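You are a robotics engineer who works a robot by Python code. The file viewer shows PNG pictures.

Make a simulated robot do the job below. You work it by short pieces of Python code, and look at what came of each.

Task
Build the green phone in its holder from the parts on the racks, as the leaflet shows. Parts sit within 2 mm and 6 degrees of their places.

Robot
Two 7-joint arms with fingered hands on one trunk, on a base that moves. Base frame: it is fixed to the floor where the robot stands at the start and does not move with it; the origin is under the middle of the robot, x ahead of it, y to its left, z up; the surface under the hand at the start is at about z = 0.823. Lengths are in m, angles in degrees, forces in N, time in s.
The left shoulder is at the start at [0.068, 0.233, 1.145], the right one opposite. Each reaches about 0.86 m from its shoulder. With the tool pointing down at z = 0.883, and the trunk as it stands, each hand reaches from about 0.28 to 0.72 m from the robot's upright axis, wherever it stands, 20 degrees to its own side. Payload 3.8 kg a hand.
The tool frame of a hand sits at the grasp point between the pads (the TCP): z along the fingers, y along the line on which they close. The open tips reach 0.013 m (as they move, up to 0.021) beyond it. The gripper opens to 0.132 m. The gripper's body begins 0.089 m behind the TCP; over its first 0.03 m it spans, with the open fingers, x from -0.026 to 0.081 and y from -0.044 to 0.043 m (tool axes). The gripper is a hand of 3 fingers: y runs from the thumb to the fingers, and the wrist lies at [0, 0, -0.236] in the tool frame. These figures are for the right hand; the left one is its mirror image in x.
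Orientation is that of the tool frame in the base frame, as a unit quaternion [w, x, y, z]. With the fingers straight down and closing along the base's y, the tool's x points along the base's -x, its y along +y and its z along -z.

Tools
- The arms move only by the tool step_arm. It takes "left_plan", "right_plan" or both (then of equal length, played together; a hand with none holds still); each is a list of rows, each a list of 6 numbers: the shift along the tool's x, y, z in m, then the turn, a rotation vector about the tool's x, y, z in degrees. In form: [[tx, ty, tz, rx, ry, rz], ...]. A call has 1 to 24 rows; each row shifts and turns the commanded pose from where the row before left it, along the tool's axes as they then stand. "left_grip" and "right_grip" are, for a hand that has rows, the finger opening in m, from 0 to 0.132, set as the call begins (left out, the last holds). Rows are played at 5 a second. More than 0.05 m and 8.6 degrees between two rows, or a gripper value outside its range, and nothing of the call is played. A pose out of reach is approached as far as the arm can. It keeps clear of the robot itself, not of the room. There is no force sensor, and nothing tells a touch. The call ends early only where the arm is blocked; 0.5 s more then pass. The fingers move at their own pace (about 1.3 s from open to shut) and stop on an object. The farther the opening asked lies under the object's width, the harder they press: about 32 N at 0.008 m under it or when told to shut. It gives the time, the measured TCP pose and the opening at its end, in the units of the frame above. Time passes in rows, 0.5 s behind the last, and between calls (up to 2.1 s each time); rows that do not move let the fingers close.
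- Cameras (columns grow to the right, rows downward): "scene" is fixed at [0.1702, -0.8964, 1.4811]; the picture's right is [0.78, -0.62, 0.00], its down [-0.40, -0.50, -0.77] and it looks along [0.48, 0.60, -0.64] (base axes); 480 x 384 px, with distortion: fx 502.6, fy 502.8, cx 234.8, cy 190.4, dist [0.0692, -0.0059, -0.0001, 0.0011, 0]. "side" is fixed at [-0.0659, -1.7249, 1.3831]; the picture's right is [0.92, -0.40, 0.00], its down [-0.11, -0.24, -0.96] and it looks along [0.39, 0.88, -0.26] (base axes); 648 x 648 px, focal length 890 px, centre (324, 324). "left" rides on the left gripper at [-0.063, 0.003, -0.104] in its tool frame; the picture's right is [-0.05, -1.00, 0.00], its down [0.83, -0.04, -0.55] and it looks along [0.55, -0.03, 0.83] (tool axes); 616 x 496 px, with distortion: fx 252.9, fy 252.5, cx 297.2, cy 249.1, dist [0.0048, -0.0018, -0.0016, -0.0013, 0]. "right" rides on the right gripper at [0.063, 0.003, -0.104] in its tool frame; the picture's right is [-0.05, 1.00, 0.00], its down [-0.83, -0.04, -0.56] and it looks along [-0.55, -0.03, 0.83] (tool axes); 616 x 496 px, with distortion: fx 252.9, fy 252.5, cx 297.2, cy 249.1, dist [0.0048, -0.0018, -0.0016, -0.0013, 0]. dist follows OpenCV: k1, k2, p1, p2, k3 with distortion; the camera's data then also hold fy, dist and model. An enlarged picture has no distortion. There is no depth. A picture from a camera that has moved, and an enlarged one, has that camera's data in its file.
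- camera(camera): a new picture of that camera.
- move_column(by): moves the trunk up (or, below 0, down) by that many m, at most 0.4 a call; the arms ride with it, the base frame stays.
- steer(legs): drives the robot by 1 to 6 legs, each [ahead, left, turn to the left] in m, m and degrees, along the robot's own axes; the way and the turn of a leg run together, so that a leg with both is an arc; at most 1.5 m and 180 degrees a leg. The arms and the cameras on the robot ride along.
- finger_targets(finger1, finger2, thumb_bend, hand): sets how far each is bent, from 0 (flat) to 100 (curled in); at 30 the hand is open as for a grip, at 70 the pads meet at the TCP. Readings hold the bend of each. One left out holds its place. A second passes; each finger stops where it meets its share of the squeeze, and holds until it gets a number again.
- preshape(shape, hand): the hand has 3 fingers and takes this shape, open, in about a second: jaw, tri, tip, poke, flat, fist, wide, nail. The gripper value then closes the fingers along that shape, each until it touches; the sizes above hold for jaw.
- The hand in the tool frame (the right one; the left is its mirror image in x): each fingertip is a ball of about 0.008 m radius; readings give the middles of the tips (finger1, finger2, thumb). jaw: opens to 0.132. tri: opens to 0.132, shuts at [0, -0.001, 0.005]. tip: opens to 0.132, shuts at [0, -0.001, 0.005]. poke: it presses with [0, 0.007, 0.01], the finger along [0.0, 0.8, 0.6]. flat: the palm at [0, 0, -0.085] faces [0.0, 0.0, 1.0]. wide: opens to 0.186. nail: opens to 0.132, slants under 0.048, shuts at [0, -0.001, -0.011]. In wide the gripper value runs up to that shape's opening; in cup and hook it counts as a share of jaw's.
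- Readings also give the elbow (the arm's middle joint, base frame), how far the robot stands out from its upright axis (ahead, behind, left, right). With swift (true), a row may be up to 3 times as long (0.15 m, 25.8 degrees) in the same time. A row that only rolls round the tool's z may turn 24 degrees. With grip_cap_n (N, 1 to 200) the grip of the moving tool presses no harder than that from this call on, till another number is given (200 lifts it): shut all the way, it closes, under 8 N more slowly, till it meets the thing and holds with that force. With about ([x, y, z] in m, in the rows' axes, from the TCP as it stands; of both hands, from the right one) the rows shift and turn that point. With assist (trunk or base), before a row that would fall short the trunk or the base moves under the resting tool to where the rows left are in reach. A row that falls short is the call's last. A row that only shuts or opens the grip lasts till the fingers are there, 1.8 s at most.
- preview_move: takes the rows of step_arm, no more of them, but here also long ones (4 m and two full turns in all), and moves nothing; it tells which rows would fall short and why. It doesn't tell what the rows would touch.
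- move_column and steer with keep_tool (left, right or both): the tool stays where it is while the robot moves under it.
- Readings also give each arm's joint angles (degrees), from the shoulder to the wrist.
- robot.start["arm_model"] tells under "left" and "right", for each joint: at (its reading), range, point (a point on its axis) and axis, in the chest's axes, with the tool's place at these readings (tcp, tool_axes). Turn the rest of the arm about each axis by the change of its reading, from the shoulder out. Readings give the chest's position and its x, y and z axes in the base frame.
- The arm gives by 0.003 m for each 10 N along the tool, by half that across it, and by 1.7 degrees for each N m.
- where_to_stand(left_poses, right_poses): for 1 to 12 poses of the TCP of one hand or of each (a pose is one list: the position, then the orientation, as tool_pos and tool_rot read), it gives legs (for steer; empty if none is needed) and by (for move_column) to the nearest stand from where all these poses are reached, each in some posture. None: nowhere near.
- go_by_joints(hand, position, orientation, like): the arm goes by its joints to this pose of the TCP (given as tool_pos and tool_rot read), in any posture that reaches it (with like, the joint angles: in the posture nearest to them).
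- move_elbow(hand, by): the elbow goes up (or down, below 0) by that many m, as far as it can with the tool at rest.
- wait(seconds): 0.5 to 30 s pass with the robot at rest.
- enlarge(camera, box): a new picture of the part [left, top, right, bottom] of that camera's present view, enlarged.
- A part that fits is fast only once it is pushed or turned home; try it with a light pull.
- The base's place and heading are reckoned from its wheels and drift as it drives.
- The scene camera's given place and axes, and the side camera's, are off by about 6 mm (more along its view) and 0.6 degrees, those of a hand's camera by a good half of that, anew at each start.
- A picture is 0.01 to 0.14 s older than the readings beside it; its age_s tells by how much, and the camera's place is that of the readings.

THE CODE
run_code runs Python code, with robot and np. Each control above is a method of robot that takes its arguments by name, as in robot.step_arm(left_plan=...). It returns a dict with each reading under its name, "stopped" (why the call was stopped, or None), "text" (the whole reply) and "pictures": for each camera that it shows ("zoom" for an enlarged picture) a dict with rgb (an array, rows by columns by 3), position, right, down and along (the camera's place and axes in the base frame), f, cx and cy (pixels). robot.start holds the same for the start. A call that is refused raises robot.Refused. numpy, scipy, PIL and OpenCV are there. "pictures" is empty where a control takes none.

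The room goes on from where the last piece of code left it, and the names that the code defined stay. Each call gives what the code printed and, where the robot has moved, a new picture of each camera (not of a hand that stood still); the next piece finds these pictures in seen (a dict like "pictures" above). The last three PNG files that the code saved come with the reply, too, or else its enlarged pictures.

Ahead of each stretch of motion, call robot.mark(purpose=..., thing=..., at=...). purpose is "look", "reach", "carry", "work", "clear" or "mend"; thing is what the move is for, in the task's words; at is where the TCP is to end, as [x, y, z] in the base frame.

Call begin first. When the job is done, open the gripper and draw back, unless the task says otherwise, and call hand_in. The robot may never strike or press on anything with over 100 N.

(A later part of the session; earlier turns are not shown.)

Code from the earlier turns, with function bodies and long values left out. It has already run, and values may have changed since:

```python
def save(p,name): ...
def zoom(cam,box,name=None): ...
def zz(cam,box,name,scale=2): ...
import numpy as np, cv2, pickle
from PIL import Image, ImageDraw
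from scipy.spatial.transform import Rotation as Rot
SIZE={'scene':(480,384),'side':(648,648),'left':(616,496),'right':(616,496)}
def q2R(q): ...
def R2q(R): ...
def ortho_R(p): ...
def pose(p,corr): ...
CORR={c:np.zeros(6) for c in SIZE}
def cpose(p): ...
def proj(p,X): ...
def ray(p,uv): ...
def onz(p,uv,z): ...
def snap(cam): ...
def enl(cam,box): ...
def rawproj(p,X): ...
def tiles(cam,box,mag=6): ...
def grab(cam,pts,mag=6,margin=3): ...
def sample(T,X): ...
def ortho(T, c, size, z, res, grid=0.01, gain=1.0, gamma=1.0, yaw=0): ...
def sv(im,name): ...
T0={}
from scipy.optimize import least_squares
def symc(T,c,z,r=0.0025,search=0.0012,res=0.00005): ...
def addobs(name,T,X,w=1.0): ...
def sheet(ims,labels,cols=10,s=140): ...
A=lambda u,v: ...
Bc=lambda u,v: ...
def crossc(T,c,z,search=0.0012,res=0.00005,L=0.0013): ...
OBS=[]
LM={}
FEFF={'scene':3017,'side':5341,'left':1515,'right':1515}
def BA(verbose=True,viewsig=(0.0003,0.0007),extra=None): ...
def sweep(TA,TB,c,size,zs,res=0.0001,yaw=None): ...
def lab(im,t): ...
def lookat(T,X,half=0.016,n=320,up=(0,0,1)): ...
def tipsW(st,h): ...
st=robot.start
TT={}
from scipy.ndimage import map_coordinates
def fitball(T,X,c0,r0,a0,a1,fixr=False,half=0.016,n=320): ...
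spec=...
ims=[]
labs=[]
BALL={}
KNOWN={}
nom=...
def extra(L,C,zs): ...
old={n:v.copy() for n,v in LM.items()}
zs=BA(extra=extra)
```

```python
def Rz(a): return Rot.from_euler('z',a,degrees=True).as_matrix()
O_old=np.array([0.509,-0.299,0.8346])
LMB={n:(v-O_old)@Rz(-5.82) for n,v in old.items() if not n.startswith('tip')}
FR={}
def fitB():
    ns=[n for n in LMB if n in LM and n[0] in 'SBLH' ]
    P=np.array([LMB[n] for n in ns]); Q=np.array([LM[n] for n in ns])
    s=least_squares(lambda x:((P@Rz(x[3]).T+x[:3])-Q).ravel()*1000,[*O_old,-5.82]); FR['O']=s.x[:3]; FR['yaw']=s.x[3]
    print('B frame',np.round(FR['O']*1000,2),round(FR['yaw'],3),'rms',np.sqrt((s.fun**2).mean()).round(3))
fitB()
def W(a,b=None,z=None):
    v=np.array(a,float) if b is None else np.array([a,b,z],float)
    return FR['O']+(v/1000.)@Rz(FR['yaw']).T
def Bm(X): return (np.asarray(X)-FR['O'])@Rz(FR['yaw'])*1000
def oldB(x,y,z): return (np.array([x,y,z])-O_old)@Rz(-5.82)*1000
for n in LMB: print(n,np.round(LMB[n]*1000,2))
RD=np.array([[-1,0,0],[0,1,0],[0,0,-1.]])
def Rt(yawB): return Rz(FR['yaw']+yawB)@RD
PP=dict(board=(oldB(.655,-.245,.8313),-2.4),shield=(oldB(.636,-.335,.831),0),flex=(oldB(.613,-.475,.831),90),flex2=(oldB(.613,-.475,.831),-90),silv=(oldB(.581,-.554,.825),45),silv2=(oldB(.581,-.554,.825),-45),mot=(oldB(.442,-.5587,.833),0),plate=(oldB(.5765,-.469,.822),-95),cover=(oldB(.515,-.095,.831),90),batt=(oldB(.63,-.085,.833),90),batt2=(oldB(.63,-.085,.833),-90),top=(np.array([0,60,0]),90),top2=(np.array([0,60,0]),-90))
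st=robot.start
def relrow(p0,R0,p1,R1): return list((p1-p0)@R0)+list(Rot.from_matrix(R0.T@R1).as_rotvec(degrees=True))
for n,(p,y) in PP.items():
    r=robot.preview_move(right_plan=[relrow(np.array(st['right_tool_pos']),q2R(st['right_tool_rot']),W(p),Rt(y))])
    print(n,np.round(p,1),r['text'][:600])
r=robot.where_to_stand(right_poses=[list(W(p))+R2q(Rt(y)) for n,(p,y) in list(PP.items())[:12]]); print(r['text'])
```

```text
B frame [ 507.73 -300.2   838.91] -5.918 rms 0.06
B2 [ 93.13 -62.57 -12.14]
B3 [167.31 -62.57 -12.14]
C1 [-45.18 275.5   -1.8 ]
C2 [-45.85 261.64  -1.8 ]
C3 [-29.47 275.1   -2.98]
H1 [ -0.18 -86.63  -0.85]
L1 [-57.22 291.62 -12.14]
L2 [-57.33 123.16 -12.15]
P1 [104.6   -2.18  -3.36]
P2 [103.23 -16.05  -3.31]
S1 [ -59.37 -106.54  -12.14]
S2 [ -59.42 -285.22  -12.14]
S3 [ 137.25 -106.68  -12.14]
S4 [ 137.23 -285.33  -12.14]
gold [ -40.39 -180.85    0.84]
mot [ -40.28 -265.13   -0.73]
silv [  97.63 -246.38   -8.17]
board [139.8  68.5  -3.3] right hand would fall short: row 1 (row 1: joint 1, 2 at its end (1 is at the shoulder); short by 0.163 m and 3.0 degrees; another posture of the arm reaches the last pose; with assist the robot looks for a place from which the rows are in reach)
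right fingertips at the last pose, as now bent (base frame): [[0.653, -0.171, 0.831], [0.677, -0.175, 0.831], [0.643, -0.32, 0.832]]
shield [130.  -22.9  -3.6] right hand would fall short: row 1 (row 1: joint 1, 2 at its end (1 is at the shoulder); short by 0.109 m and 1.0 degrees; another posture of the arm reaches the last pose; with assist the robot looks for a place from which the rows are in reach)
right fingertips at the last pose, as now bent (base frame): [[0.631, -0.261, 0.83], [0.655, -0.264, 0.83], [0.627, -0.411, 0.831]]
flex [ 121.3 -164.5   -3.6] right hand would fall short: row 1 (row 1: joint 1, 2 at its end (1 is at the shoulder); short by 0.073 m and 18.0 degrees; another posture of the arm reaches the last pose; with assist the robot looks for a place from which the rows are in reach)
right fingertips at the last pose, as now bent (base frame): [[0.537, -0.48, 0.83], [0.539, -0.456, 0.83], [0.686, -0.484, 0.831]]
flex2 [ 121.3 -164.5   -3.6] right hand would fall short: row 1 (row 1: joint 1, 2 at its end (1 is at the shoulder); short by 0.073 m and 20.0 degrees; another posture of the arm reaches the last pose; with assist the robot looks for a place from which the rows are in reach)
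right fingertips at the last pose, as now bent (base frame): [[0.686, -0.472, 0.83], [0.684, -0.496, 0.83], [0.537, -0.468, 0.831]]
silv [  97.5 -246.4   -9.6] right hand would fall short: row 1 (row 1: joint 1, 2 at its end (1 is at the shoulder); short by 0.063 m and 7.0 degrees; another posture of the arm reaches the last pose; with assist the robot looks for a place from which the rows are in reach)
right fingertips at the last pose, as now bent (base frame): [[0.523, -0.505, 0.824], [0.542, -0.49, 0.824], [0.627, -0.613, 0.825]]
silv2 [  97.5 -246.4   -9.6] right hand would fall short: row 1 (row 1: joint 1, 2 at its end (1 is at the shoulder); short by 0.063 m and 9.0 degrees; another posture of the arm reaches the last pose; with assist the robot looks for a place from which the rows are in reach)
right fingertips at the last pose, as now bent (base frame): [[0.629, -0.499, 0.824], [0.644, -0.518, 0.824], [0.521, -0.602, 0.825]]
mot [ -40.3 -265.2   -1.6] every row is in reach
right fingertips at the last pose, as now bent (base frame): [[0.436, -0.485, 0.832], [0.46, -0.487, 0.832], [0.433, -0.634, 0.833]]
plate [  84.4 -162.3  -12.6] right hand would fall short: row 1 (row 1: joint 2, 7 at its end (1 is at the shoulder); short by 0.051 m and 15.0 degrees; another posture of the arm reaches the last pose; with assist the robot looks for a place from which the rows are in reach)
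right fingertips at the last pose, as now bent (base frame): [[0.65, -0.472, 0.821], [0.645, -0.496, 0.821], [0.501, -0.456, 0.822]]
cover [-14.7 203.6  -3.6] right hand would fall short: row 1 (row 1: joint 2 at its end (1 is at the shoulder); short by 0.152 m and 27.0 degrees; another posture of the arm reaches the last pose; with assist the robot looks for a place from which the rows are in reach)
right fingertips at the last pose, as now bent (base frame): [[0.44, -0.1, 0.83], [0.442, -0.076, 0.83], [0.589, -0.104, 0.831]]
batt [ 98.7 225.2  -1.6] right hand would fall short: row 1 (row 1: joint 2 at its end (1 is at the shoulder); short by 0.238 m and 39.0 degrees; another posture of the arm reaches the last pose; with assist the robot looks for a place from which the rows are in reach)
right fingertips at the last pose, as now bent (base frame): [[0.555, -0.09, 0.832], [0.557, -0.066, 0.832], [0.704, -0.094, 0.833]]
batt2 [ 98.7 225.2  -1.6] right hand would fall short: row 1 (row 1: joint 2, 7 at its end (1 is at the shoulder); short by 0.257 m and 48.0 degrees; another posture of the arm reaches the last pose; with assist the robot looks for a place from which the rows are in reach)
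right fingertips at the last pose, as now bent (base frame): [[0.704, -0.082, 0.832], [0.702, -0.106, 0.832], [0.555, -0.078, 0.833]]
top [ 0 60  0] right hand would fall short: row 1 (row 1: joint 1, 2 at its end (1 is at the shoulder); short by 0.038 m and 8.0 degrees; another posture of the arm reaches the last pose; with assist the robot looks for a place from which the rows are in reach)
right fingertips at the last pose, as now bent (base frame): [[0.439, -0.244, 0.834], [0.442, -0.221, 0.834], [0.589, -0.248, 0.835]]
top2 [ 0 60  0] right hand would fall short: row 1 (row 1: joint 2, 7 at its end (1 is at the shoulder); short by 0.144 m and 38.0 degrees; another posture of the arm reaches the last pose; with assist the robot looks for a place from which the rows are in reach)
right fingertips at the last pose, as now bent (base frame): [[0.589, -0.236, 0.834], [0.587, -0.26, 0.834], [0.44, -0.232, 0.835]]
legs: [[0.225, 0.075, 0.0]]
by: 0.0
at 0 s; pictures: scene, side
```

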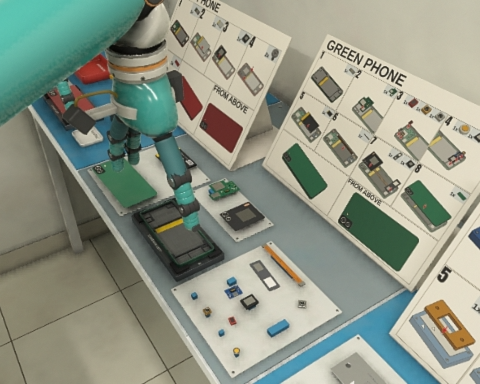

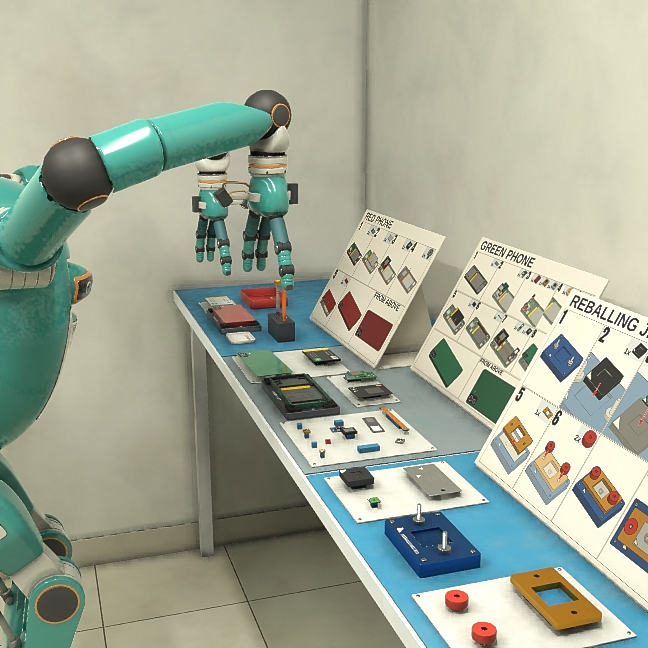

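```python
AM=robot.start['arm_model']
def fk(h,q,chest=None):
    m=AM[h]; R=np.eye(3); t=np.zeros(3); pts=[]
    for i in range(7):
        a=np.array(m['axis'][i]); a=a/np.linalg.norm(a); p=np.array(m['point'][i])
        pts.append(R@p+t)
        Ri=Rot.from_rotvec(a*np.radians(q[i]-m['at'][i])).as_matrix()
        t=t+R@(p-Ri@p); R=R@Ri
    P=R@np.array(m['tcp'])+t; Rr=R@np.array(m['tool_axes']).T
    cp,cR=chest if chest is not None else CH0
    return cp+cR@P,cR@Rr,np.array([cp+cR@p for p in pts])
CH0=(np.array(st['chest position']),np.array(st['chest axes']).T)
print(fk('right',st['right_joint angles'])[:2])
def ik(h,P,R,q0,chest=None,wq=0.0005,qref=None):
    rg=np.array(AM[h]['range']); qref=np.array(q0) if qref is None else np.array(qref)
    def f(q):
        p,r,_=fk(h,q,chest); return np.r_[(p-P)*100,Rot.from_matrix(r.T@R).as_rotvec()*20,(q-qref)*wq]
    s=least_squares(f,np.clip(q0,rg[:,0]+1e-3,rg[:,1]-1e-3),bounds=(rg[:,0],rg[:,1]))
    return s.x,np.linalg.norm(s.fun[:3])*10
for shift in([0,0,0],[0.08,-0.05,0],[0.1,-0.1,0]):
    ch=(CH0[0]+shift,CH0[1]); print(shift)
    for n,(p,y) in PP.items():
        q,e=ik('right',W(p),Rt(y),[100,40,-70,60,-70,80,0],ch)
        print('  ',n,np.round(q),round(e,1),np.round(fk('right',q,ch)[2][3],2))
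```

```text
(array([ 0.39489131, -0.46253457,  1.10456425]), array([[-9.99984263e-01,  1.61114782e-05,  5.67699318e-04],
       [ 3.70403274e-05,  9.99999849e-01, -6.86752445e-04],
       [-5.67824947e-04, -7.42180263e-04, -9.99983923e-01]]))
[0, 0, 0]
   board [101.  46. -85.  49. -81.  79. 123.] 0.0 [ 0.37 -0.34  1.13]
   shield [ 98.  57. -85.  54. -81.  78. 114.] 0.0 [ 0.35 -0.4   1.13]
   flex [ 91.  64. -79.  44. -80.  79.   5.] 0.0 [ 0.32 -0.44  1.12]
   flex2 [  86.   65.  -66.   48.  -90.   83. -172.] 2.6 [ 0.31 -0.45  1.11]
   silv [ 88.  69. -80.  37. -76.  79.  38.] 0.0 [ 0.3  -0.46  1.12]
   silv2 [ 90.  69. -85.  37. -73.  77. 128.] 0.0 [ 0.3  -0.46  1.12]
   mot [ 83.  99. -86.  85. -74.  66.  98.] 0.0 [ 0.16 -0.54  1.19]
   plate [  85.   73.  -74.   62.  -83.   78. -162.] 0.0 [ 0.28 -0.48  1.12]
   cover [ 99.  48. -80.  93. -92.  80.  72.] 0.0 [ 0.37 -0.35  1.12]
   batt [105.  32. -84.  52. -85.  80.  48.] 0.0 [ 0.39 -0.26  1.12]
   batt2 [ 104.   32.  -81.   52.  -87.   81. -132.] 0.0 [ 0.39 -0.26  1.12]
   top [ 93.  68. -78.  99. -90.  78.  58.] 0.0 [ 0.31 -0.45  1.14]
   top2 [  93.   68.  -78.   99.  -90.   78. -122.] 0.0 [ 0.31 -0.45  1.14]
[0.08, -0.05, 0]
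   board [ 99.  55. -82.  81. -87.  78. 145.] 0.0 [ 0.43 -0.44  1.13]
   shield [ 94.  67. -81.  86. -87.  76. 136.] 0.0 [ 0.39 -0.5   1.14]
   flex [ 88.  81. -79.  83. -83.  74.  27.] 0.0 [ 0.33 -0.55  1.15]
   flex2 [  85.   81.  -74.   83.  -85.   76. -153.] 0.0 [ 0.33 -0.55  1.14]
   silv [ 85.  89. -82.  80. -78.  70.  60.] 0.0 [ 0.3  -0.57  1.16]
   silv2 [ 88.  89. -87.  80. -77.  69. 150.] 0.0 [ 0.3  -0.57  1.17]
   mot [ 81. 112. -88. 110. -80.  60. 110.] 0.0 [ 0.18 -0.6   1.22]
   plate [  83.   86.  -76.   93.  -85.   72. -143.] 0.0 [ 0.31 -0.57  1.15]
   cover [ 98.  44. -78. 107. -96.  83.  90.] 0.0 [ 0.45 -0.39  1.11]
   batt [104.  36. -83.  76. -89.  80.  69.] 0.0 [ 0.47 -0.33  1.13]
   batt2 [ 104.   36.  -82.   77.  -89.   80. -111.] 0.0 [ 0.47 -0.33  1.12]
   top [ 91.  68. -75. 117. -95.  80.  76.] 0.0 [ 0.39 -0.51  1.13]
   top2 [  94.   69.  -80.  117.  -94.   77. -104.] 0.0 [ 0.39 -0.5   1.14]
[0.1, -0.1, 0]
   board [ 99.  51. -81.  85. -89.  79. 154.] 0.0 [ 0.46 -0.47  1.13]
   shield [ 94.  65. -79.  93. -90.  78. 145.] 0.0 [ 0.42 -0.54  1.13]
   flex [ 88.  81. -79.  93. -86.  74.  38.] 0.0 [ 0.35 -0.6   1.15]
   flex2 [  86.   81.  -76.   93.  -87.   75. -142.] 0.0 [ 0.35 -0.6   1.15]
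   silv [ 85.  91. -82.  93. -82.  69.  72.] 0.0 [ 0.31 -0.63  1.17]
   silv2 [ 87.  91. -85.  93. -81.  68. 161.] 0.0 [ 0.31 -0.63  1.17]
   mot [ 82. 113. -87. 121. -85.  59. 122.] 0.0 [ 0.2  -0.65  1.22]
   plate [  85.   86.  -77.  103.  -88.   72. -132.] 0.0 [ 0.33 -0.62  1.15]
   cover [100.  36. -79. 105. -96.  84.  96.] 0.0 [ 0.49 -0.39  1.11]
   batt [106.  30. -83.  75. -89.  80.  74.] 0.0 [ 0.49 -0.35  1.13]
   batt2 [ 105.   30.  -83.   75.  -89.   80. -106.] 0.0 [ 0.49 -0.35  1.12]
   top [ 92.  61. -75. 120. -97.  83.  85.] 0.0 [ 0.43 -0.52  1.12]
   top2 [ 97.  62. -81. 120. -95.  78. -94.] 0.0 [ 0.43 -0.52  1.14]
at 0 s; pictures: none, as the robot has not moved
```

```python
q0=np.array(st['right_joint angles'])
Ph=W(139.8,68.5,75); Rh=Rt(-2.4)
q1,e=ik('right',Ph,Rh,[101,46,-85,49,-81,79,123]); print(np.round(q1),e)
for s in np.linspace(0,1,11):
    p,R,pts=fk('right',q0+(q1-q0)*s); print(np.round(p,3),np.round(R[:,2],2),np.round(pts[3],2))
robot.mark(purpose='reach',thing='main board',at=[float(v) for v in W(139.8,68.5,-3)])
r=robot.preshape(shape='nail',hand='right'); print(r['text'])
zz('side',[232,205,312,295],'z1.png')
```

```text
[108.  49. -84.  51. -80.  86. 123.] 4.587626256162177e-05
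[ 0.395 -0.463  1.105] [ 0. -0. -1.] [ 0.11 -0.52  1.27]
[ 0.407 -0.489  1.077] [ 0.04  0.11 -0.99] [ 0.11 -0.54  1.24]
[ 0.425 -0.501  1.04 ] [ 0.06  0.22 -0.97] [ 0.12 -0.55  1.2 ]
[ 0.448 -0.497  1.   ] [ 0.06  0.3  -0.95] [ 0.14 -0.55  1.17]
[ 0.477 -0.477  0.96 ] [ 0.04  0.36 -0.93] [ 0.17 -0.54  1.14]
[ 0.507 -0.445  0.926] [ 0.    0.4  -0.92] [ 0.21 -0.53  1.12]
[ 0.538 -0.403  0.901] [-0.04  0.39 -0.92] [ 0.25 -0.5   1.11]
[ 0.568 -0.359  0.885] [-0.07  0.35 -0.93] [ 0.29 -0.47  1.11]
[ 0.596 -0.316  0.881] [-0.09  0.27 -0.96] [ 0.32 -0.43  1.12]
[ 0.624 -0.278  0.89 ] [-0.07  0.15 -0.99] [ 0.35 -0.39  1.14]
[ 0.654 -0.246  0.914] [ 0.  0. -1.] [ 0.37 -0.35  1.16]
t: 0.9
left_tool_pos: [0.4401, -0.0232, 1.0363]
left_tool_rot: [0.0, -0.001, 1.0, 0.001]
left_width: 0.1322
left_shape: jaw
left_bend: [30.0, 30.0, 30.0]
left_fingertips: [[-0.0124, 0.0742, 0.0053], [0.0119, 0.0737, 0.0048], [-0.0003, -0.0745, 0.0045]]
left_joint angles: [125.7, 38.9, -76.5, 93.2, -70.6, 92.0, -7.6]
left_elbow: [0.3698, 0.2685, 1.2543]
right_tool_pos: [0.3951, -0.4631, 1.1047]
right_tool_rot: [0.0, 0.0, 1.0, 0.0]
right_width: 0.1323
right_shape: nail
right_bend: [30.0, 30.0, 30.0]
right_fingertips: [[0.012, 0.0742, 0.005], [-0.0116, 0.0738, 0.0054], [-0.0002, -0.0751, 0.0037]]
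right_joint angles: [17.6, 117.9, 17.6, 94.0, -61.7, 100.6, 106.8]
right_elbow: [0.1089, -0.5224, 1.2713]
trunk travel left (down, up): [-0.425, 0.057]
robot x, y, heading: [0.0003, -0.001, 0.1]
stands out: [0.526, 0.28, 0.323, 0.594]
chest position: [0.023, 0.0002, 1.128]
chest axes: [[0.9395, 0.0, -0.3425], [0.0, 1.0, 0.0], [0.3425, 0.0, 0.9395]]
at 1 s; pictures: scene, side, z1.png
```

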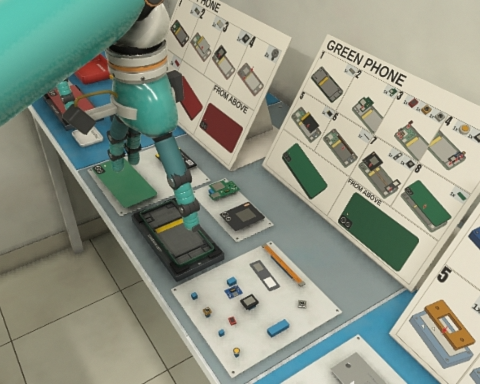

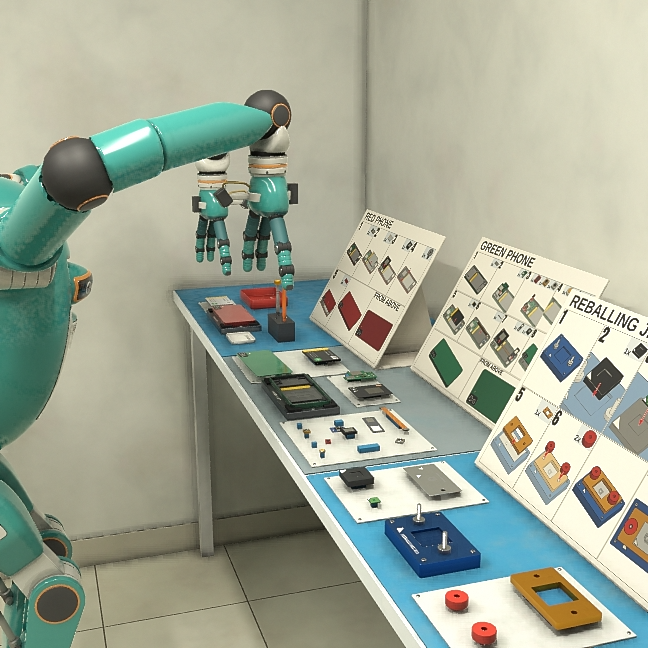

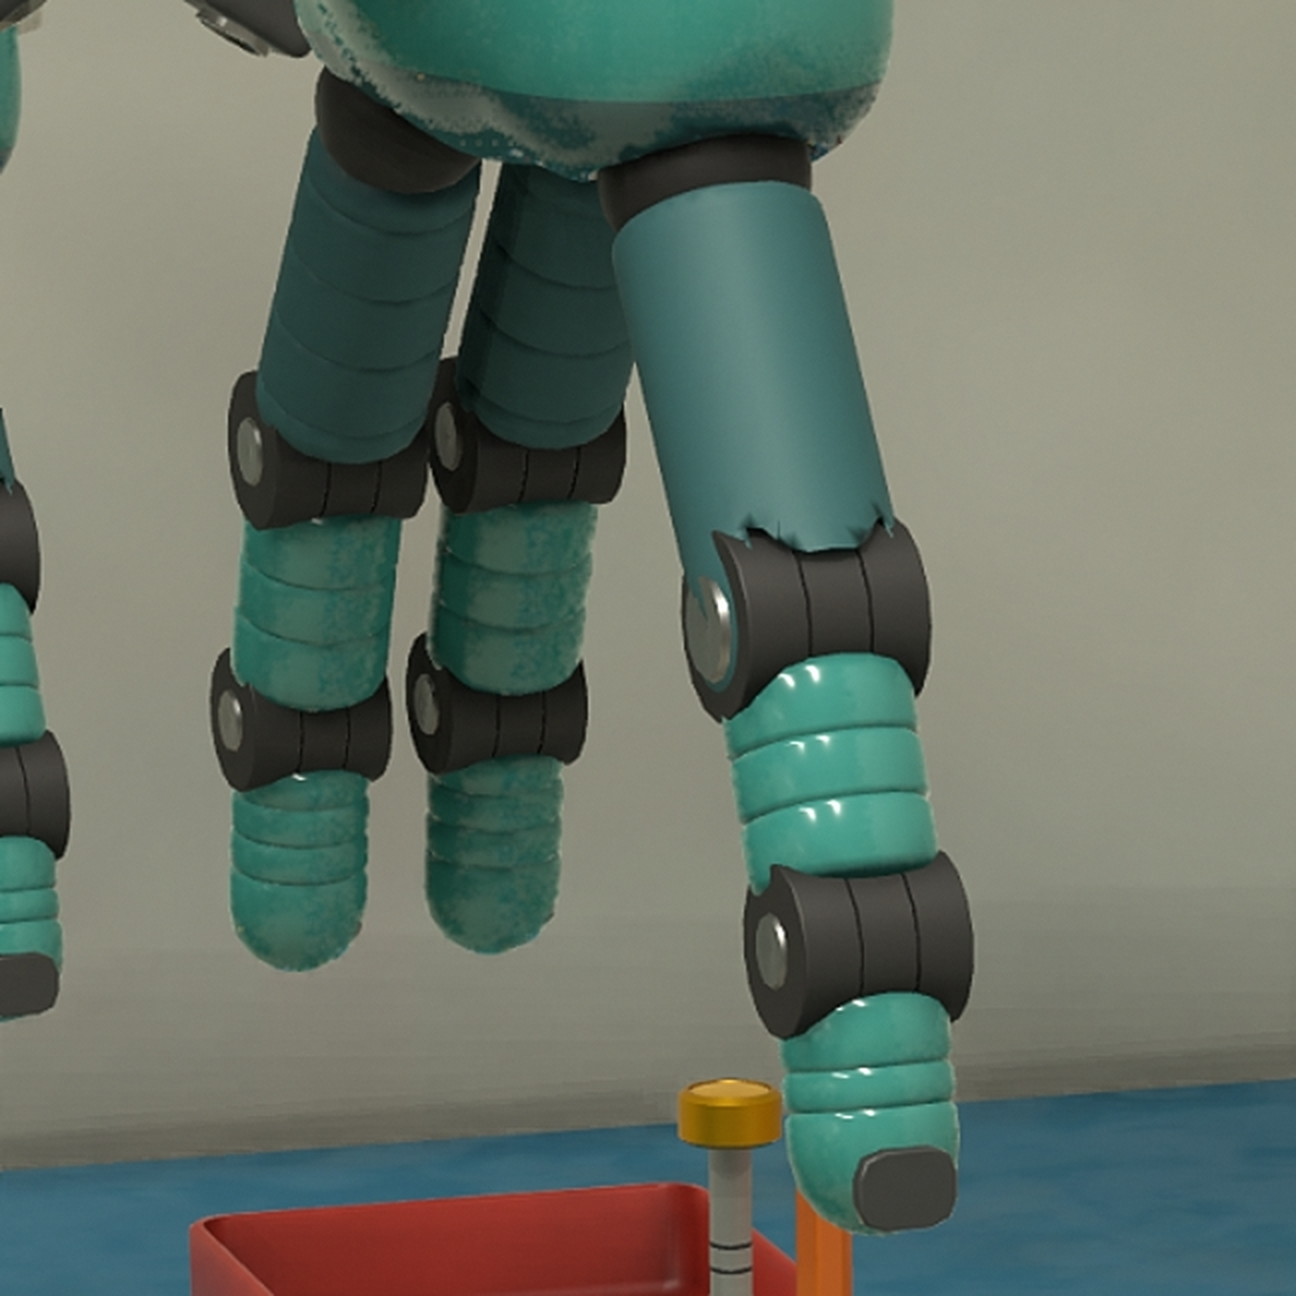

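```python
Ph=W(115,60,135); Rh=Rt(-2.4)
q1,e=ik('right',Ph,Rh,[101,46,-85,49,-81,79,123]); print(np.round(q1),e)
for s in np.linspace(0,1,6):
    p,R,pts=fk('right',q0+(q1-q0)*s); print(np.round(p,3),np.round(R[:,2],2),np.round(pts[3],2))
ST=robot.go_by_joints(hand='right',position=[float(v) for v in Ph],orientation=[float(v) for v in R2q(Rh)],like=[float(v) for v in q1])
CMD={'right':(Ph.copy(),Rh.copy())}
def show(r=None,h='right'):
    r=r or ST
    p=np.array(r[h+'_tool_pos']); R=q2R(r[h+'_tool_rot'])
    e=Rot.from_matrix(CMD[h][1].T@R).as_rotvec(degrees=True)
    print('t',r['t'],'stop',r['stopped'],'B',np.round(Bm(p),2),'cmd',np.round(Bm(CMD[h][0]),2),'roterr',np.round(e,2),'w',r[h+'_width'],'bend',r[h+'_bend'],'tips',r[h+'_fingertips'],'q',r[h+'_joint angles'],'chest',r['chest position'])
show()
```

```text
[112.  56. -83.  61. -78.  91. 128.] 0.00019749761519745421
[ 0.395 -0.463  1.105] [ 0. -0. -1.] [ 0.11 -0.52  1.27]
[ 0.42  -0.494  1.052] [ 0.05  0.19 -0.98] [ 0.12 -0.55  1.21]
[ 0.467 -0.469  0.989] [ 0.03  0.33 -0.94] [ 0.17 -0.54  1.15]
[ 0.525 -0.4    0.946] [-0.03  0.36 -0.93] [ 0.24 -0.51  1.13]
[ 0.579 -0.318  0.938] [-0.08  0.24 -0.97] [ 0.31 -0.45  1.15]
[ 0.628 -0.252  0.974] [ 0.  0. -1.] [ 0.36 -0.37  1.2 ]
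t 4.8 stop None B [115.72  60.75 134.59] cmd [115.  60. 135.] roterr [-0.11  0.12  0.29] w 0.1323 bend [30.0, 30.0, 30.0] tips [[0.012, 0.0742, 0.005], [-0.0116, 0.0738, 0.0054], [-0.0002, -0.0751, 0.0037]] q [110.8, 55.6, -80.0, 60.9, -79.9, 92.4, 128.1] chest [0.0231, 0.0001, 1.1277]
at 5 s; pictures: scene, right, side
```

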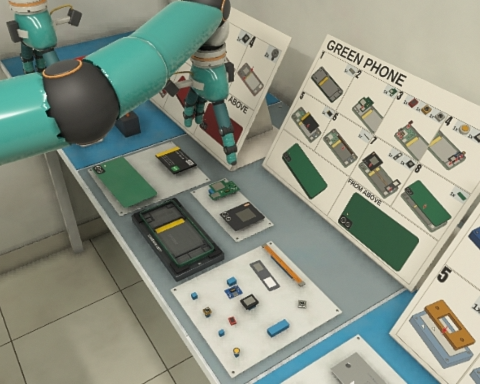

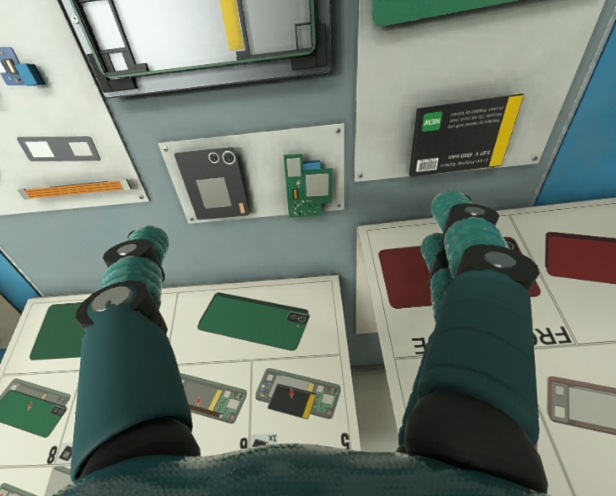

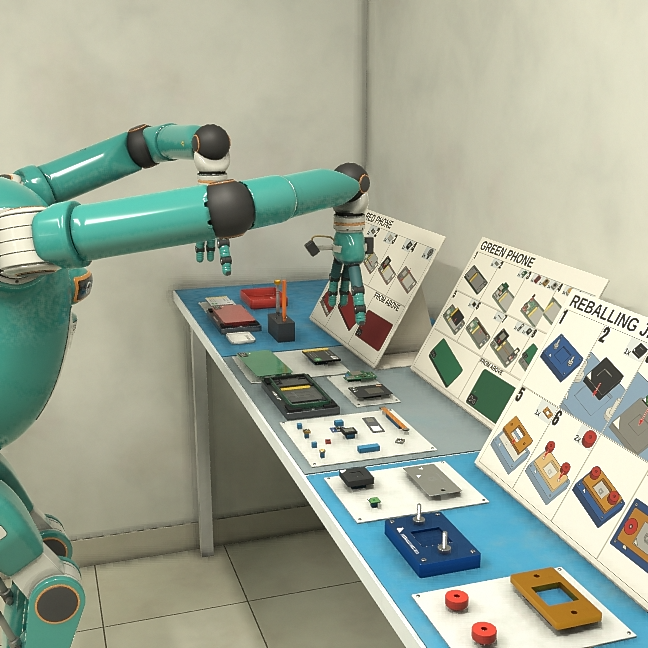

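```python
def obs_onz(o,z):
    R,t=pose(dict(right=o['R'][:,0],down=o['R'][:,1],along=o['R'][:,2],position=o['t']),CORR[o['cam']]); d=R@np.r_[o['xy'],1]; return t+d*(z-t[2])/d[2]
for o in OBS:
    if o['name'] in('B1','B4','L3'): LMB[o['name']]=Bm(obs_onz(o,zs))/1000; print(o['name'],LMB[o['name']])
    if o['name']=='H2': LMB['H2']=Bm(obs_onz(o,LM['H1'][2]))/1000; print(LMB['H2'])
LMB['L4']=np.array([LMB['L3'][0],LMB['L1'][1],LMB['L1'][2]])
LMB['B1']=np.array([LMB['B2'][0],LMB['B4'][1],LMB['B2'][2]])
SCREWS=['S1','S2','S3','S4','B1','B2','B3','B4','L1','L2','L3','L4','H1','H2']
def cpose(p):
    c=CORR[p['cam']]+p.get('voff',0)
    return pose(p,c)
def visible(p,X,m=4):
    R,t=cpose(p)
    if ((X-t)@R)[2]<0.02: return False
    Y=(X-t)@R
    if np.hypot(*Y[:2])/Y[2]>1.7: return False
    uv=rawproj(p,X)[0]; Wd,Hh=SIZE[p['cam']]; return m<uv[0]<Wd-m and m<uv[1]<Hh-m
def findlm(cam,view,names=None,thr=0.8,search=0.0018):
    p=snap(cam); p['view']=view; out={}; ims=[];labs=[]
    for n in names or SCREWS:
        X=W(LMB[n]*1000)
        if not visible(p,X): continue
        uv=rawproj(p,X)[0]; T=tiles(cam,[uv[0]-1,uv[1]-1,uv[0]+1,uv[1]+1])
        for t in T: t['view']=view
        if n in SCREWS: Xf,v,im=crossc(T,X[:2],X[2],search=search,L=0.0015 if n[0]=='H' else 0.0013)
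        else:
            r={'C1':.0075,'C2':.006,'P1':.0075,'P2':.0055,'mot':.004,'gold':.003,'silv':.003,'C3':.003}[n]
            Xf,v,im=symc(T,X[:2],X[2],r=r,search=search)
        ims.append(im); labs.append(f'{n} {v:.2f}')
        if v>thr: out[n]=(T,Xf,v)
    return p,out,ims,labs
p,out,ims,labs=findlm('right','v1',SCREWS+['P1','P2'])
p2,out2,ims2,labs2=findlm('scene','start',['B1','B4','L3','L4','H2'])
p3,out3,ims3,labs3=findlm('side','start',['B3','B4','L3','L4'],thr=0.65)
sv(sheet(ims+ims2+ims3,labs+labs2+labs3),'z1.png')
for n,(T,X,v) in out.items(): print(n,np.round(Bm(X)-LMB[n]*1000,2))
```

```text
B4 [ 0.1675264   0.10098938 -0.0121394 ]
L3 [ 0.13756164  0.12297193 -0.0121394 ]
[-0.00029222  0.09027786 -0.00086255]
B1 [ 0.09317055  0.10080874 -0.0121394 ]
S3 [-1.53 -1.04  0.  ]
B1 [-1.91  0.73  0.  ]
B2 [-1.78 -0.51  0.  ]
B3 [-1.27 -0.56  0.  ]
B4 [-1.76  0.7   0.  ]
P1 [-1.88 -0.02  0.  ]
P2 [-1.87 -0.12  0.  ]
at 5 s; pictures: z1.png
```

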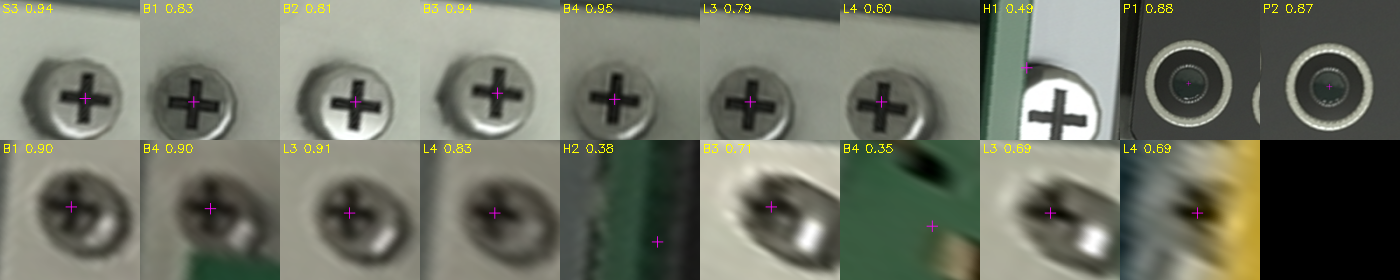

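```python
def crossc(T,c,z,search=0.0012,res=0.00005,L=0.0013):
    S=2*search+0.005
    im=ortho(T,c,(S,S),z,res,grid=0); g=cv2.GaussianBlur(im.astype(np.float32).mean(2),(0,0),1)
    k=int(L/res)+2; yy,xx=np.mgrid[-k:k+1,-k:k+1]*res; a=np.radians(5.9)
    u=np.cos(a)*xx+np.sin(a)*yy; w=-np.sin(a)*xx+np.cos(a)*yy
    tpl=1.-(((abs(u)<L)&(abs(w)<.00025))|((abs(w)<L)&(abs(u)<.00025)))
    tpl=cv2.GaussianBlur(tpl.astype(np.float32),(0,0),2.5)
    mask=(xx**2+yy**2<(L*1.1)**2).astype(np.float32)
    r=cv2.matchTemplate(g,tpl,cv2.TM_CCOEFF_NORMED,mask=mask); r=np.nan_to_num(r,nan=-1,posinf=-1,neginf=-1)
    n=im.shape[0]; s=int(search/res); c0=n//2-k
    sub=r[c0-s:c0+s+1,c0-s:c0+s+1]; i,j=np.unravel_index(sub.argmax(),sub.shape); v=sub.max(); i+=c0-s+k; j+=c0-s+k
    di=(r[i-k-1,j-k]-r[i-k+1,j-k])/(2*(r[i-k-1,j-k]-2*v+r[i-k+1,j-k])-1e-9); dj=(r[i-k,j-k-1]-r[i-k,j-k+1])/(2*(r[i-k,j-k-1]-2*v+r[i-k,j-k+1])-1e-9)
    X=np.array([c[0]+S/2-(i+.5+np.clip(di,-.5,.5))*res,c[1]+S/2-(j+.5+np.clip(dj,-.5,.5))*res,z])
    im=im.copy(); cv2.drawMarker(im,(int(j),int(i)),(255,0,255),cv2.MARKER_CROSS,12,1)
    return X,v,im
p,out,ims,labs=findlm('right','v1',SCREWS+['P1','P2'],thr=0.58,search=0.003)
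for n,(T,X,v) in out.items(): print(n,round(v,2),np.round(Bm(X)-LMB[n]*1000,2)); addobs(n,T,X,w=0.7)
for n,(T,X,v) in out2.items():
    if n in('B1','L4'): addobs(n,T,X)
for n,(T,X,v) in out3.items():
    if n in('B3','L3'): addobs(n,T,X,w=.5)
zs=BA(extra=extra,viewsig=(0.0015,0.003)); fitB()
for n in LMB:
    if n in LM: print(n,np.round(Bm(LM[n]),2),np.round(Bm(LM[n])-LMB[n]*1000,2))
```

```text
S3 0.94 [-1.52 -1.06  0.  ]
B1 0.9 [-2.05  0.72  0.  ]
B2 0.92 [-1.95 -0.55  0.  ]
B3 0.94 [-1.25 -0.56  0.  ]
B4 0.95 [-1.75  0.7   0.  ]
L3 0.93 [-2.12  0.92  0.  ]
L4 0.94 [-2.29  1.38  0.  ]
H1 0.93 [-2.72 -0.73  0.  ]
P1 0.94 [-1.98 -0.03  0.  ]
P2 0.93 [-1.97 -0.13  0.  ]
scene [ 0.8 -4.1  4.8] [0.85 0.1  0.6 ] sd [0.8 0.7 1.3] [0.05 0.06 0.06] rms px 0.12
side [-2.2 -4.4 -9.7] [-0.02 -0.04  0.15] sd [1.5 0.8 2.7] [0.03 0.05 0.04] rms px 0.12
left [ 2.4  2.8 -5.1] [-0.27 -0.1  -0.05] sd [0.4 0.5 0.5] [0.12 0.07 0.06] rms px 0.13
right [ 1.1 -0.8 -3.1] [-0.01 -0.26  0.15] sd [0.4 0.4 0.4] [0.06 0.05 0.05] rms px 0.17
screw z 0.8270 +- 0.0005
('right', 'v1') [-0.73  0.96  2.53] [0.013 0.055 0.097]
big []
B frame [ 507.52 -300.11  839.15] -5.908 rms 0.133
B2 [ 93.14 -62.48 -12.13] [0.01 0.08 0.  ]
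B3 [167.32 -62.51 -12.14] [0.01 0.06 0.01]
C1 [-45.04 275.22  -1.79] [ 0.14 -0.29  0.01]
C2 [-45.7  261.39  -1.8 ] [ 0.15 -0.25 -0.01]
C3 [-29.36 274.8   -2.97] [ 0.11 -0.29  0.01]
H1 [ -0.1  -86.46  -0.92] [ 0.08  0.17 -0.07]
L1 [-57.08 291.29 -12.13] [ 0.14 -0.33  0.01]
L2 [-57.2  123.12 -12.15] [ 0.13 -0.03 -0.  ]
P1 [104.58  -2.16  -3.37] [-0.02  0.02 -0.  ]
P2 [103.21 -16.01  -3.32] [-0.02  0.04 -0.01]
S1 [ -59.28 -106.41  -12.13] [0.09 0.13 0.01]
S2 [ -59.38 -284.94  -12.13] [0.05 0.27 0.01]
S3 [ 137.21 -106.61  -12.13] [-0.04  0.07  0.01]
S4 [ 137.17 -285.09  -12.13] [-0.06  0.24  0.01]
gold [ -40.33 -180.65    0.83] [ 0.06  0.2  -0.02]
mot [ -40.25 -264.88   -0.71] [0.03 0.25 0.02]
silv [  97.58 -246.17   -8.13] [-0.06  0.21  0.05]
B4 [167.38 100.87 -12.13] [-0.14 -0.11  0.01]
L3 [137.36 122.93 -12.14] [-0.21 -0.04  0.  ]
B1 [ 93.24 100.93 -12.14] [ 0.11 -0.06 -0.  ]
L4 [137.39 291.18 -12.13] [-0.18 -0.45  0.  ]
at 5 s; pictures: 176_zoom.png, 177_zoom.png, 178_zoom.png
```

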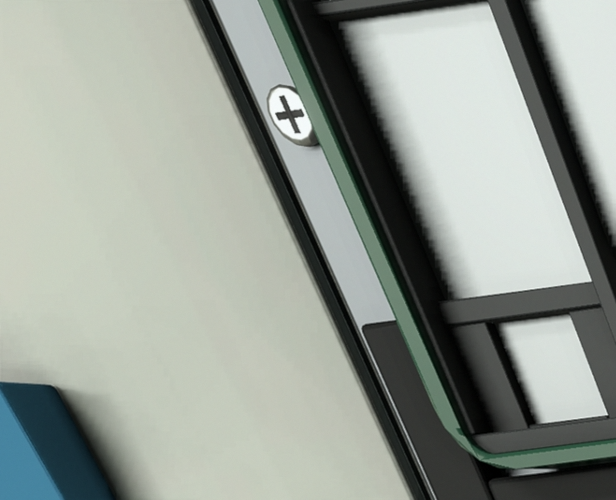

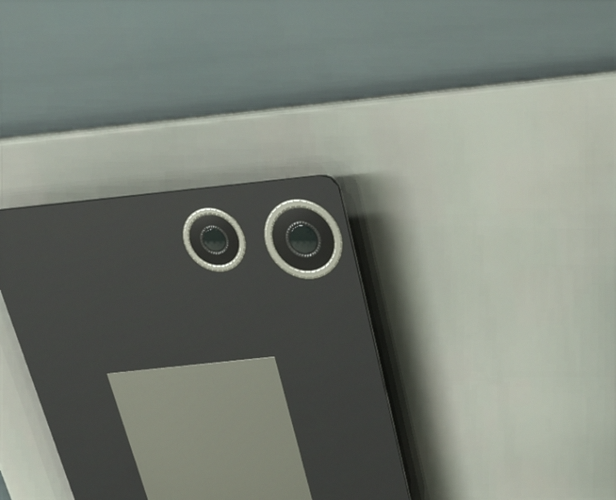

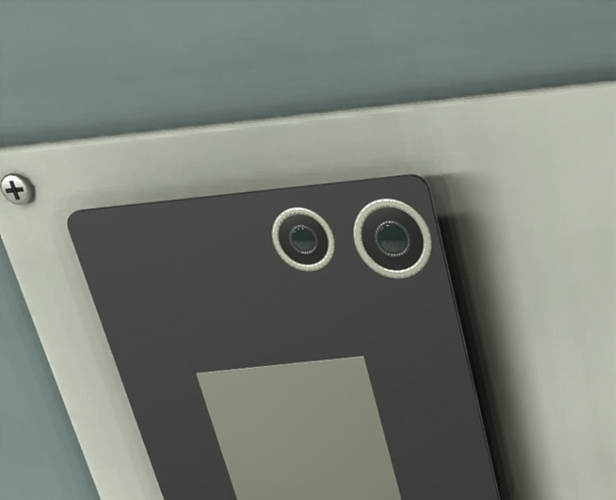

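```python
for n in LMB:
    if n in LM: LMB[n]=Bm(LM[n])/1000
LMB['H2']=np.array([-0.0001,0.0903,LMB['H1'][2]])
TRUE={}; DW={'right':(np.eye(3),np.zeros(3)),'left':(np.eye(3),np.zeros(3))}
def cpose(p):
    if p.get('Rt') is not None: return p['Rt']
    return pose(p,CORR[p['cam']])
def snap(cam):
    p=dict(robot.camera(camera=cam)['pictures'][cam]); p['cam']=cam; p['Rt']=TRUE.get(cam); return p
def enl(cam,box):
    p=dict(robot.enlarge(camera=cam,box=[int(b) for b in box])['pictures']['zoom']); p['cam']=cam; p['Rt']=TRUE.get(cam); return p
# camera in the tool frame (from the start picture)
HE={}
for h in('right','left'):
    p=dict(robot.start['pictures'][h]); R,t=pose(p,CORR[h]); Rt0=q2R(robot.start[h+'_tool_rot']); t0=np.array(robot.start[h+'_tool_pos'])
    HE[h]=(Rt0.T@R,Rt0.T@(t-t0)); print(h,np.round(HE[h][0],4),np.round(HE[h][1]*1000,2))
TPL={}
def mktpl(name,T,cB,size,res=0.0001):
    X=W(cB); g=ortho(T,X[:2],size,X[2],res,grid=0,yaw=FR['yaw']).astype(np.float32).mean(2)
    TPL[name]=(g,size,res); LMB[name]=np.array(cB)/1000.; return g
def findtpl(name,T,X,search):
    g0,size,res=TPL[name]; s=int(search/res); S=(size[0]+2*s*res,size[1]+2*s*res)
    im=ortho(T,X[:2],S,X[2],res,grid=0,yaw=FR['yaw']); g=im.astype(np.float32).mean(2)
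    r=cv2.matchTemplate(cv2.GaussianBlur(g,(0,0),1),cv2.GaussianBlur(g0,(0,0),1),cv2.TM_CCOEFF_NORMED); r=np.abs(r)
    i,j=np.unravel_index(r[1:-1,1:-1].argmax(),r[1:-1,1:-1].shape); i+=1;j+=1; v=r[i,j]
    di=(r[i-1,j]-r[i+1,j])/(2*(r[i-1,j]-2*v+r[i+1,j])-1e-9); dj=(r[i,j-1]-r[i,j+1])/(2*(r[i,j-1]-2*v+r[i,j+1])-1e-9)
    return X+Rz(FR['yaw'])@np.array([-(i+di-s)*res,-(j+dj-s)*res,0]),v,im
RAD={'C1':.0075,'C2':.006,'P1':.0075,'P2':.0055,'C3':.003}
USE=list(SCREWS)+['P1','P2','C1','C2']
TOOL={}; LOG=[]
def locate(h='right',search=0.003,verbose=True,pic=None):
    Pc,Rc=CMD[h]; dR,dt=DW[h]; Rtool=dR@Rc; Ptool=Pc+dt
    TRUE[h]=(Rtool@HE[h][0],Ptool+Rtool@HE[h][1]); p=snap(h)
    R0,t0=TRUE[h]; ob=[]; ims=[];labs=[]; Ts={}
    for n in USE:
        X=W(LMB[n]*1000)
        if not visible(p,X,6): continue
        d=X-t0
        if abs(d[2])/np.linalg.norm(d)<0.33: continue
        e=0.004 if n in SCREWS else 0.012
        uv=rawproj(p,X+np.array([[e,e,0],[e,-e,0],[-e,e,0],[-e,-e,0]])); Ts[n]=tiles(h,[*uv.min(0),*uv.max(0)])
    def detect(srch):
        ob=[];ims=[];labs=[]
        for n,T in Ts.items():
            for t in T: t['Rt']=TRUE[h]
            X=W(LMB[n]*1000)
            if n in SCREWS: Xf,v,im=crossc(T,X[:2],X[2],search=srch,L=0.0015 if n[0]=='H' else 0.0013); thr=0.8
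            elif n in TPL: Xf,v,im=findtpl(n,T,X,srch); thr=0.8
            else: Xf,v,im=symc(T,X[:2],X[2],r=RAD[n],search=srch,res=0.00008); thr=0.8
            ims.append(im); labs.append(f'{n} {v:.2f}')
            if v>thr:
                Y=(Xf-TRUE[h][1])@TRUE[h][0]; ob.append((n,X,Y/np.linalg.norm(Y)))
        return ob,ims,labs
    def solve(ob):
        Xs=np.array([o[1] for o in ob]).reshape(-1,3); D=np.array([o[2] for o in ob]).reshape(-1,3)
        def cam(x):
            Rr=Rot.from_rotvec(x[3:]).as_matrix()@Rtool; Pp=Ptool+x[:3]; return Rr@HE[h][0],Pp+Rr@HE[h][1],Rr,Pp
        def res(x):
            R,t,_,_=cam(x); Y=(Xs-t)@R; L=np.linalg.norm(Y,axis=1,keepdims=True); return (Y-L*D)/(0.00003+0.0002*L)
        f=lambda x:np.r_[res(x).ravel(),x[:3]/0.0015,x[3:]/0.004]
        s=least_squares(f,np.zeros(6),x_scale=0.001,loss='soft_l1',f_scale=2)
        sd=np.sqrt(np.diag(np.linalg.inv(s.jac.T@s.jac)))
        return cam(s.x),np.linalg.norm(res(s.x),axis=1),sd
    ob,ims,labs=detect(search)
    c,r,sd=solve(ob)
    while len(ob)>3 and r.max()>5:
        ob.pop(int(r.argmax())); c,r,sd=solve(ob)
    TRUE[h]=(c[0],c[1]); TOOL[h]=(c[3],c[2])
    DW[h]=(c[2]@Rc.T,c[3]-Pc)
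    Rb=Rz(FR['yaw']).T@c[2]@RD.T; e=Rot.from_matrix(Rb).as_euler('zyx',degrees=True)
    if verbose: print('true TCP B',np.round(Bm(c[3]),2),'yaw %.2f tilt(b,a) %.2f %.2f'%tuple(e),'| true-cmd',np.round(DW[h][1]@Rz(FR['yaw'])*1000,2),'| sd',np.round(sd[:3]*1000,2),' '.join('%s:%.1f'%(o[0],x) for o,x in zip(ob,r)))
    if pic: sv(sheet(ims,labs),pic)
    LOG.append((h,Pc.copy(),Rc.copy(),c[3].copy(),c[2].copy()))
    return Bm(c[3])
def box3(cB,size):
    return np.array([W(np.array(cB,float)+np.array([i*size[0]/2,j*size[1]/2,0])) for i in(-1,0,1) for j in(-1,0,1)])
def view(T,cB,size,res=0.1,grid=5,gamma=1,gain=1,yaw=0,mag=6,marks=None):
    # top-down view in bench mm
    if isinstance(T,str): T=grab(T,box3(cB,np.array(size)*(1 if yaw==0 else 1.3)),mag)
    X=W(cB); im=ortho(T,X[:2],(size[0]/1000,size[1]/1000),X[2],res/1000,grid=0,yaw=FR['yaw']+yaw,gamma=gamma,gain=gain)
    I=Image.fromarray(im); d=ImageDraw.Draw(I); c=cB
    px=lambda a,b:((c[1]+size[1]/2-b)/res-.5,(c[0]+size[0]/2-a)/res-.5)
    if grid:
        ga=np.arange(np.ceil((c[0]-size[0]/2)/grid),(c[0]+size[0]/2)/grid)*grid; gb=np.arange(np.ceil((c[1]-size[1]/2)/grid),(c[1]+size[1]/2)/grid)*grid
        for a in ga:
            d.text((2,px(a,0)[1]-5),'%.0f'%a,fill=(255,0,255))
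            for b in gb:
                u,v=px(a,b); d.line([u-2,v,u+2,v],fill=(255,0,255)); d.line([u,v-2,u,v+2],fill=(255,0,255))
        for b in gb: d.text((px(0,b)[0]-8,2),'%.0f'%b,fill=(255,0,255))
    for poly in marks or []:
        d.line([px(*q[:2]) for q in list(poly)+[poly[0]]],fill=(0,255,255))
    return np.array(I)
g1=mktpl('T1',T0['right'],(-44.2,19.5,-1.9),(0.006,0.012)); g2=mktpl('T2',T0['right'],(-44.2,-16,-1.9),(0.006,0.012))
print(sweep(T0['right'],T0['scene'],W(-44.2,2,0)[:2],(0.006,0.05),np.arange(0.835,0.840,0.00005)),sweep(T0['right'],T0['left'],W(-44.2,2,0)[:2],(0.006,0.05),np.arange(0.835,0.840,0.00005)),FR)
locate(search=0.003)
T1={c:grab(c,box3((95,200,-3),(90,120))) for c in('right','scene')}
print(sweep(T1['right'],T1['scene'],W(95,200,0)[:2],(0.05,0.07),np.arange(0.835,0.845,0.0001)))
Tph=grab('right',box3((10,0,0),(70,180)))
sv(view(Tph,(0,0,0),(90,180),0.125,grid=10),'z1.png')
```

```text
right [[-0.0562 -0.8309 -0.5536]
 [ 0.9984 -0.0456 -0.0328]
 [ 0.002  -0.5546  0.8321]] [  65.41    5.   -106.06]
left [[-0.051   0.829   0.557 ]
 [-0.9987 -0.0416 -0.0295]
 [-0.0013 -0.5577  0.83  ]] [ -63.16    1.45 -110.13]
(0.83685, 0.99) (0.83655, 0.97) {'O': array([ 0.50751536, -0.30011471,  0.83914684]), 'yaw': np.float64(-5.908294617549347)}
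true TCP B [116.49  59.6  134.45] yaw -2.53 tilt(b,a) 0.08 0.12 | true-cmd [ 1.26 -0.32 -0.32] | sd [0.18 0.11 0.07] S3:0.2 B1:0.4 B2:0.3 B3:0.3 B4:0.3 L3:0.6 L4:0.1 H1:0.2 P1:0.7 P2:0.2
(0.8396, 0.78)
at 5 s; pictures: z1.png
```

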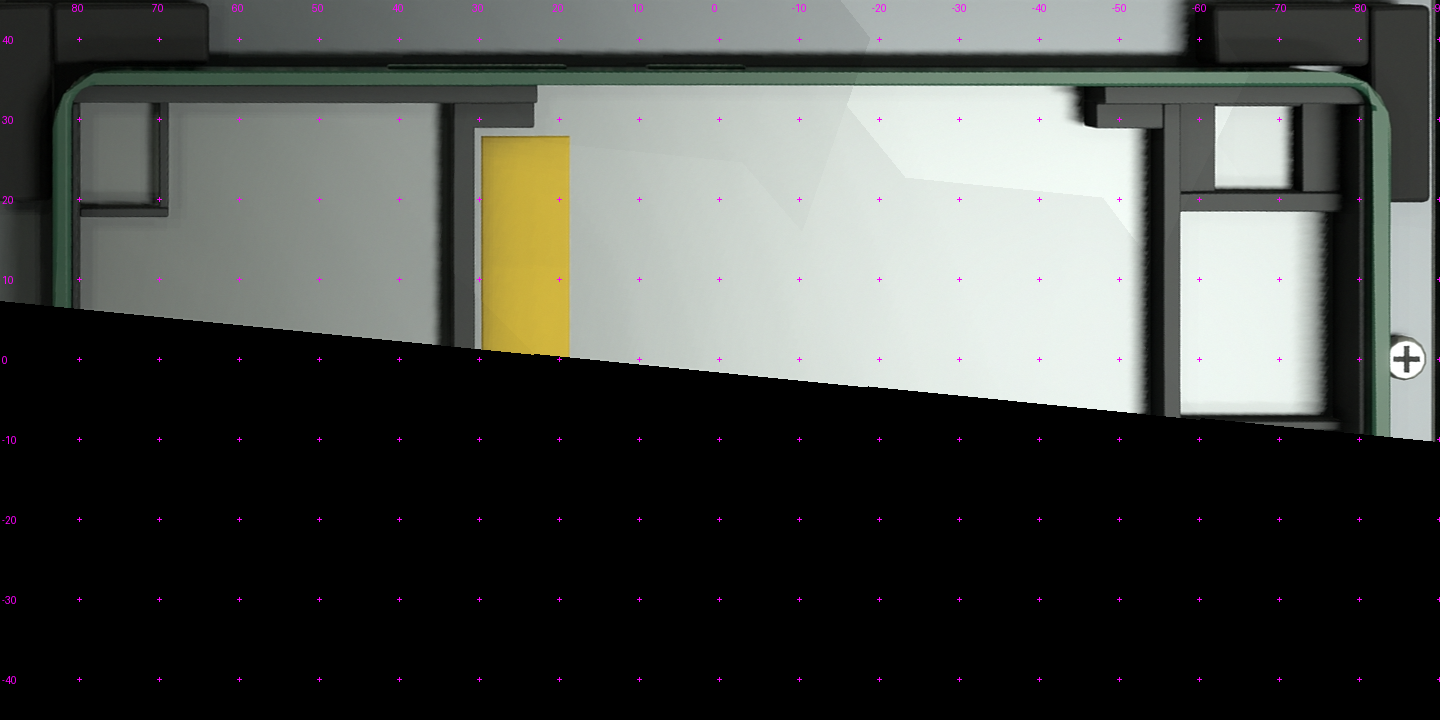

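```python
for r_,p in((robot.start,robot.start['pictures']['right']),(ST,seen['right']),(ST,robot.camera(camera='right')['pictures']['right']),(ST,out['B1'][0][0])):
    R=q2R(r_['right_tool_rot']); print(np.round(R.T@(np.array(p['position'])-r_['right_tool_pos'])*1000,2),np.round(R.T@ortho_R(p),4).ravel())
print(ST['right_tool_rot'])
zt=(0.8396-FR['O'][2])*1000
sv(np.hstack([view(T1[c],(97,222,zt),(80,100),0.14,grid=10,gamma=0.7) for c in('right','scene')]),'z1.png')
sv(np.vstack([view(T0['left'],(-17,203,-3.1),(90,180),0.14,grid=10),view('scene',(-17,203,-3.1),(90,180),0.14,grid=10)]),'z2.png')
sv(np.hstack([view(c,(139.8,68.5,-3.3),(80,70),0.1,grid=5) for c in('right','scene')]),'z3.png')
```

```text
[  63.1    3.8 -103.9] [-5.150e-02 -8.311e-01 -5.538e-01  9.987e-01 -4.300e-02 -2.830e-02
 -3.000e-04 -5.545e-01  8.322e-01]
[  64.73    3.38 -105.56] [-0.0477 -0.8309 -0.5544  0.9989 -0.039  -0.0275  0.0012 -0.5551  0.8318]
[  64.73    3.38 -105.56] [-0.0477 -0.8309 -0.5544  0.9989 -0.039  -0.0275  0.0012 -0.5551  0.8318]
[  64.73    3.38 -105.56] [-0.0477 -0.8309 -0.5544  0.9989 -0.039  -0.0275  0.0012 -0.5551  0.8318]
[-0.001, 0.075, 0.997, 0.001]
at 5 s; pictures: z1.png, z2.png, z3.png
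```

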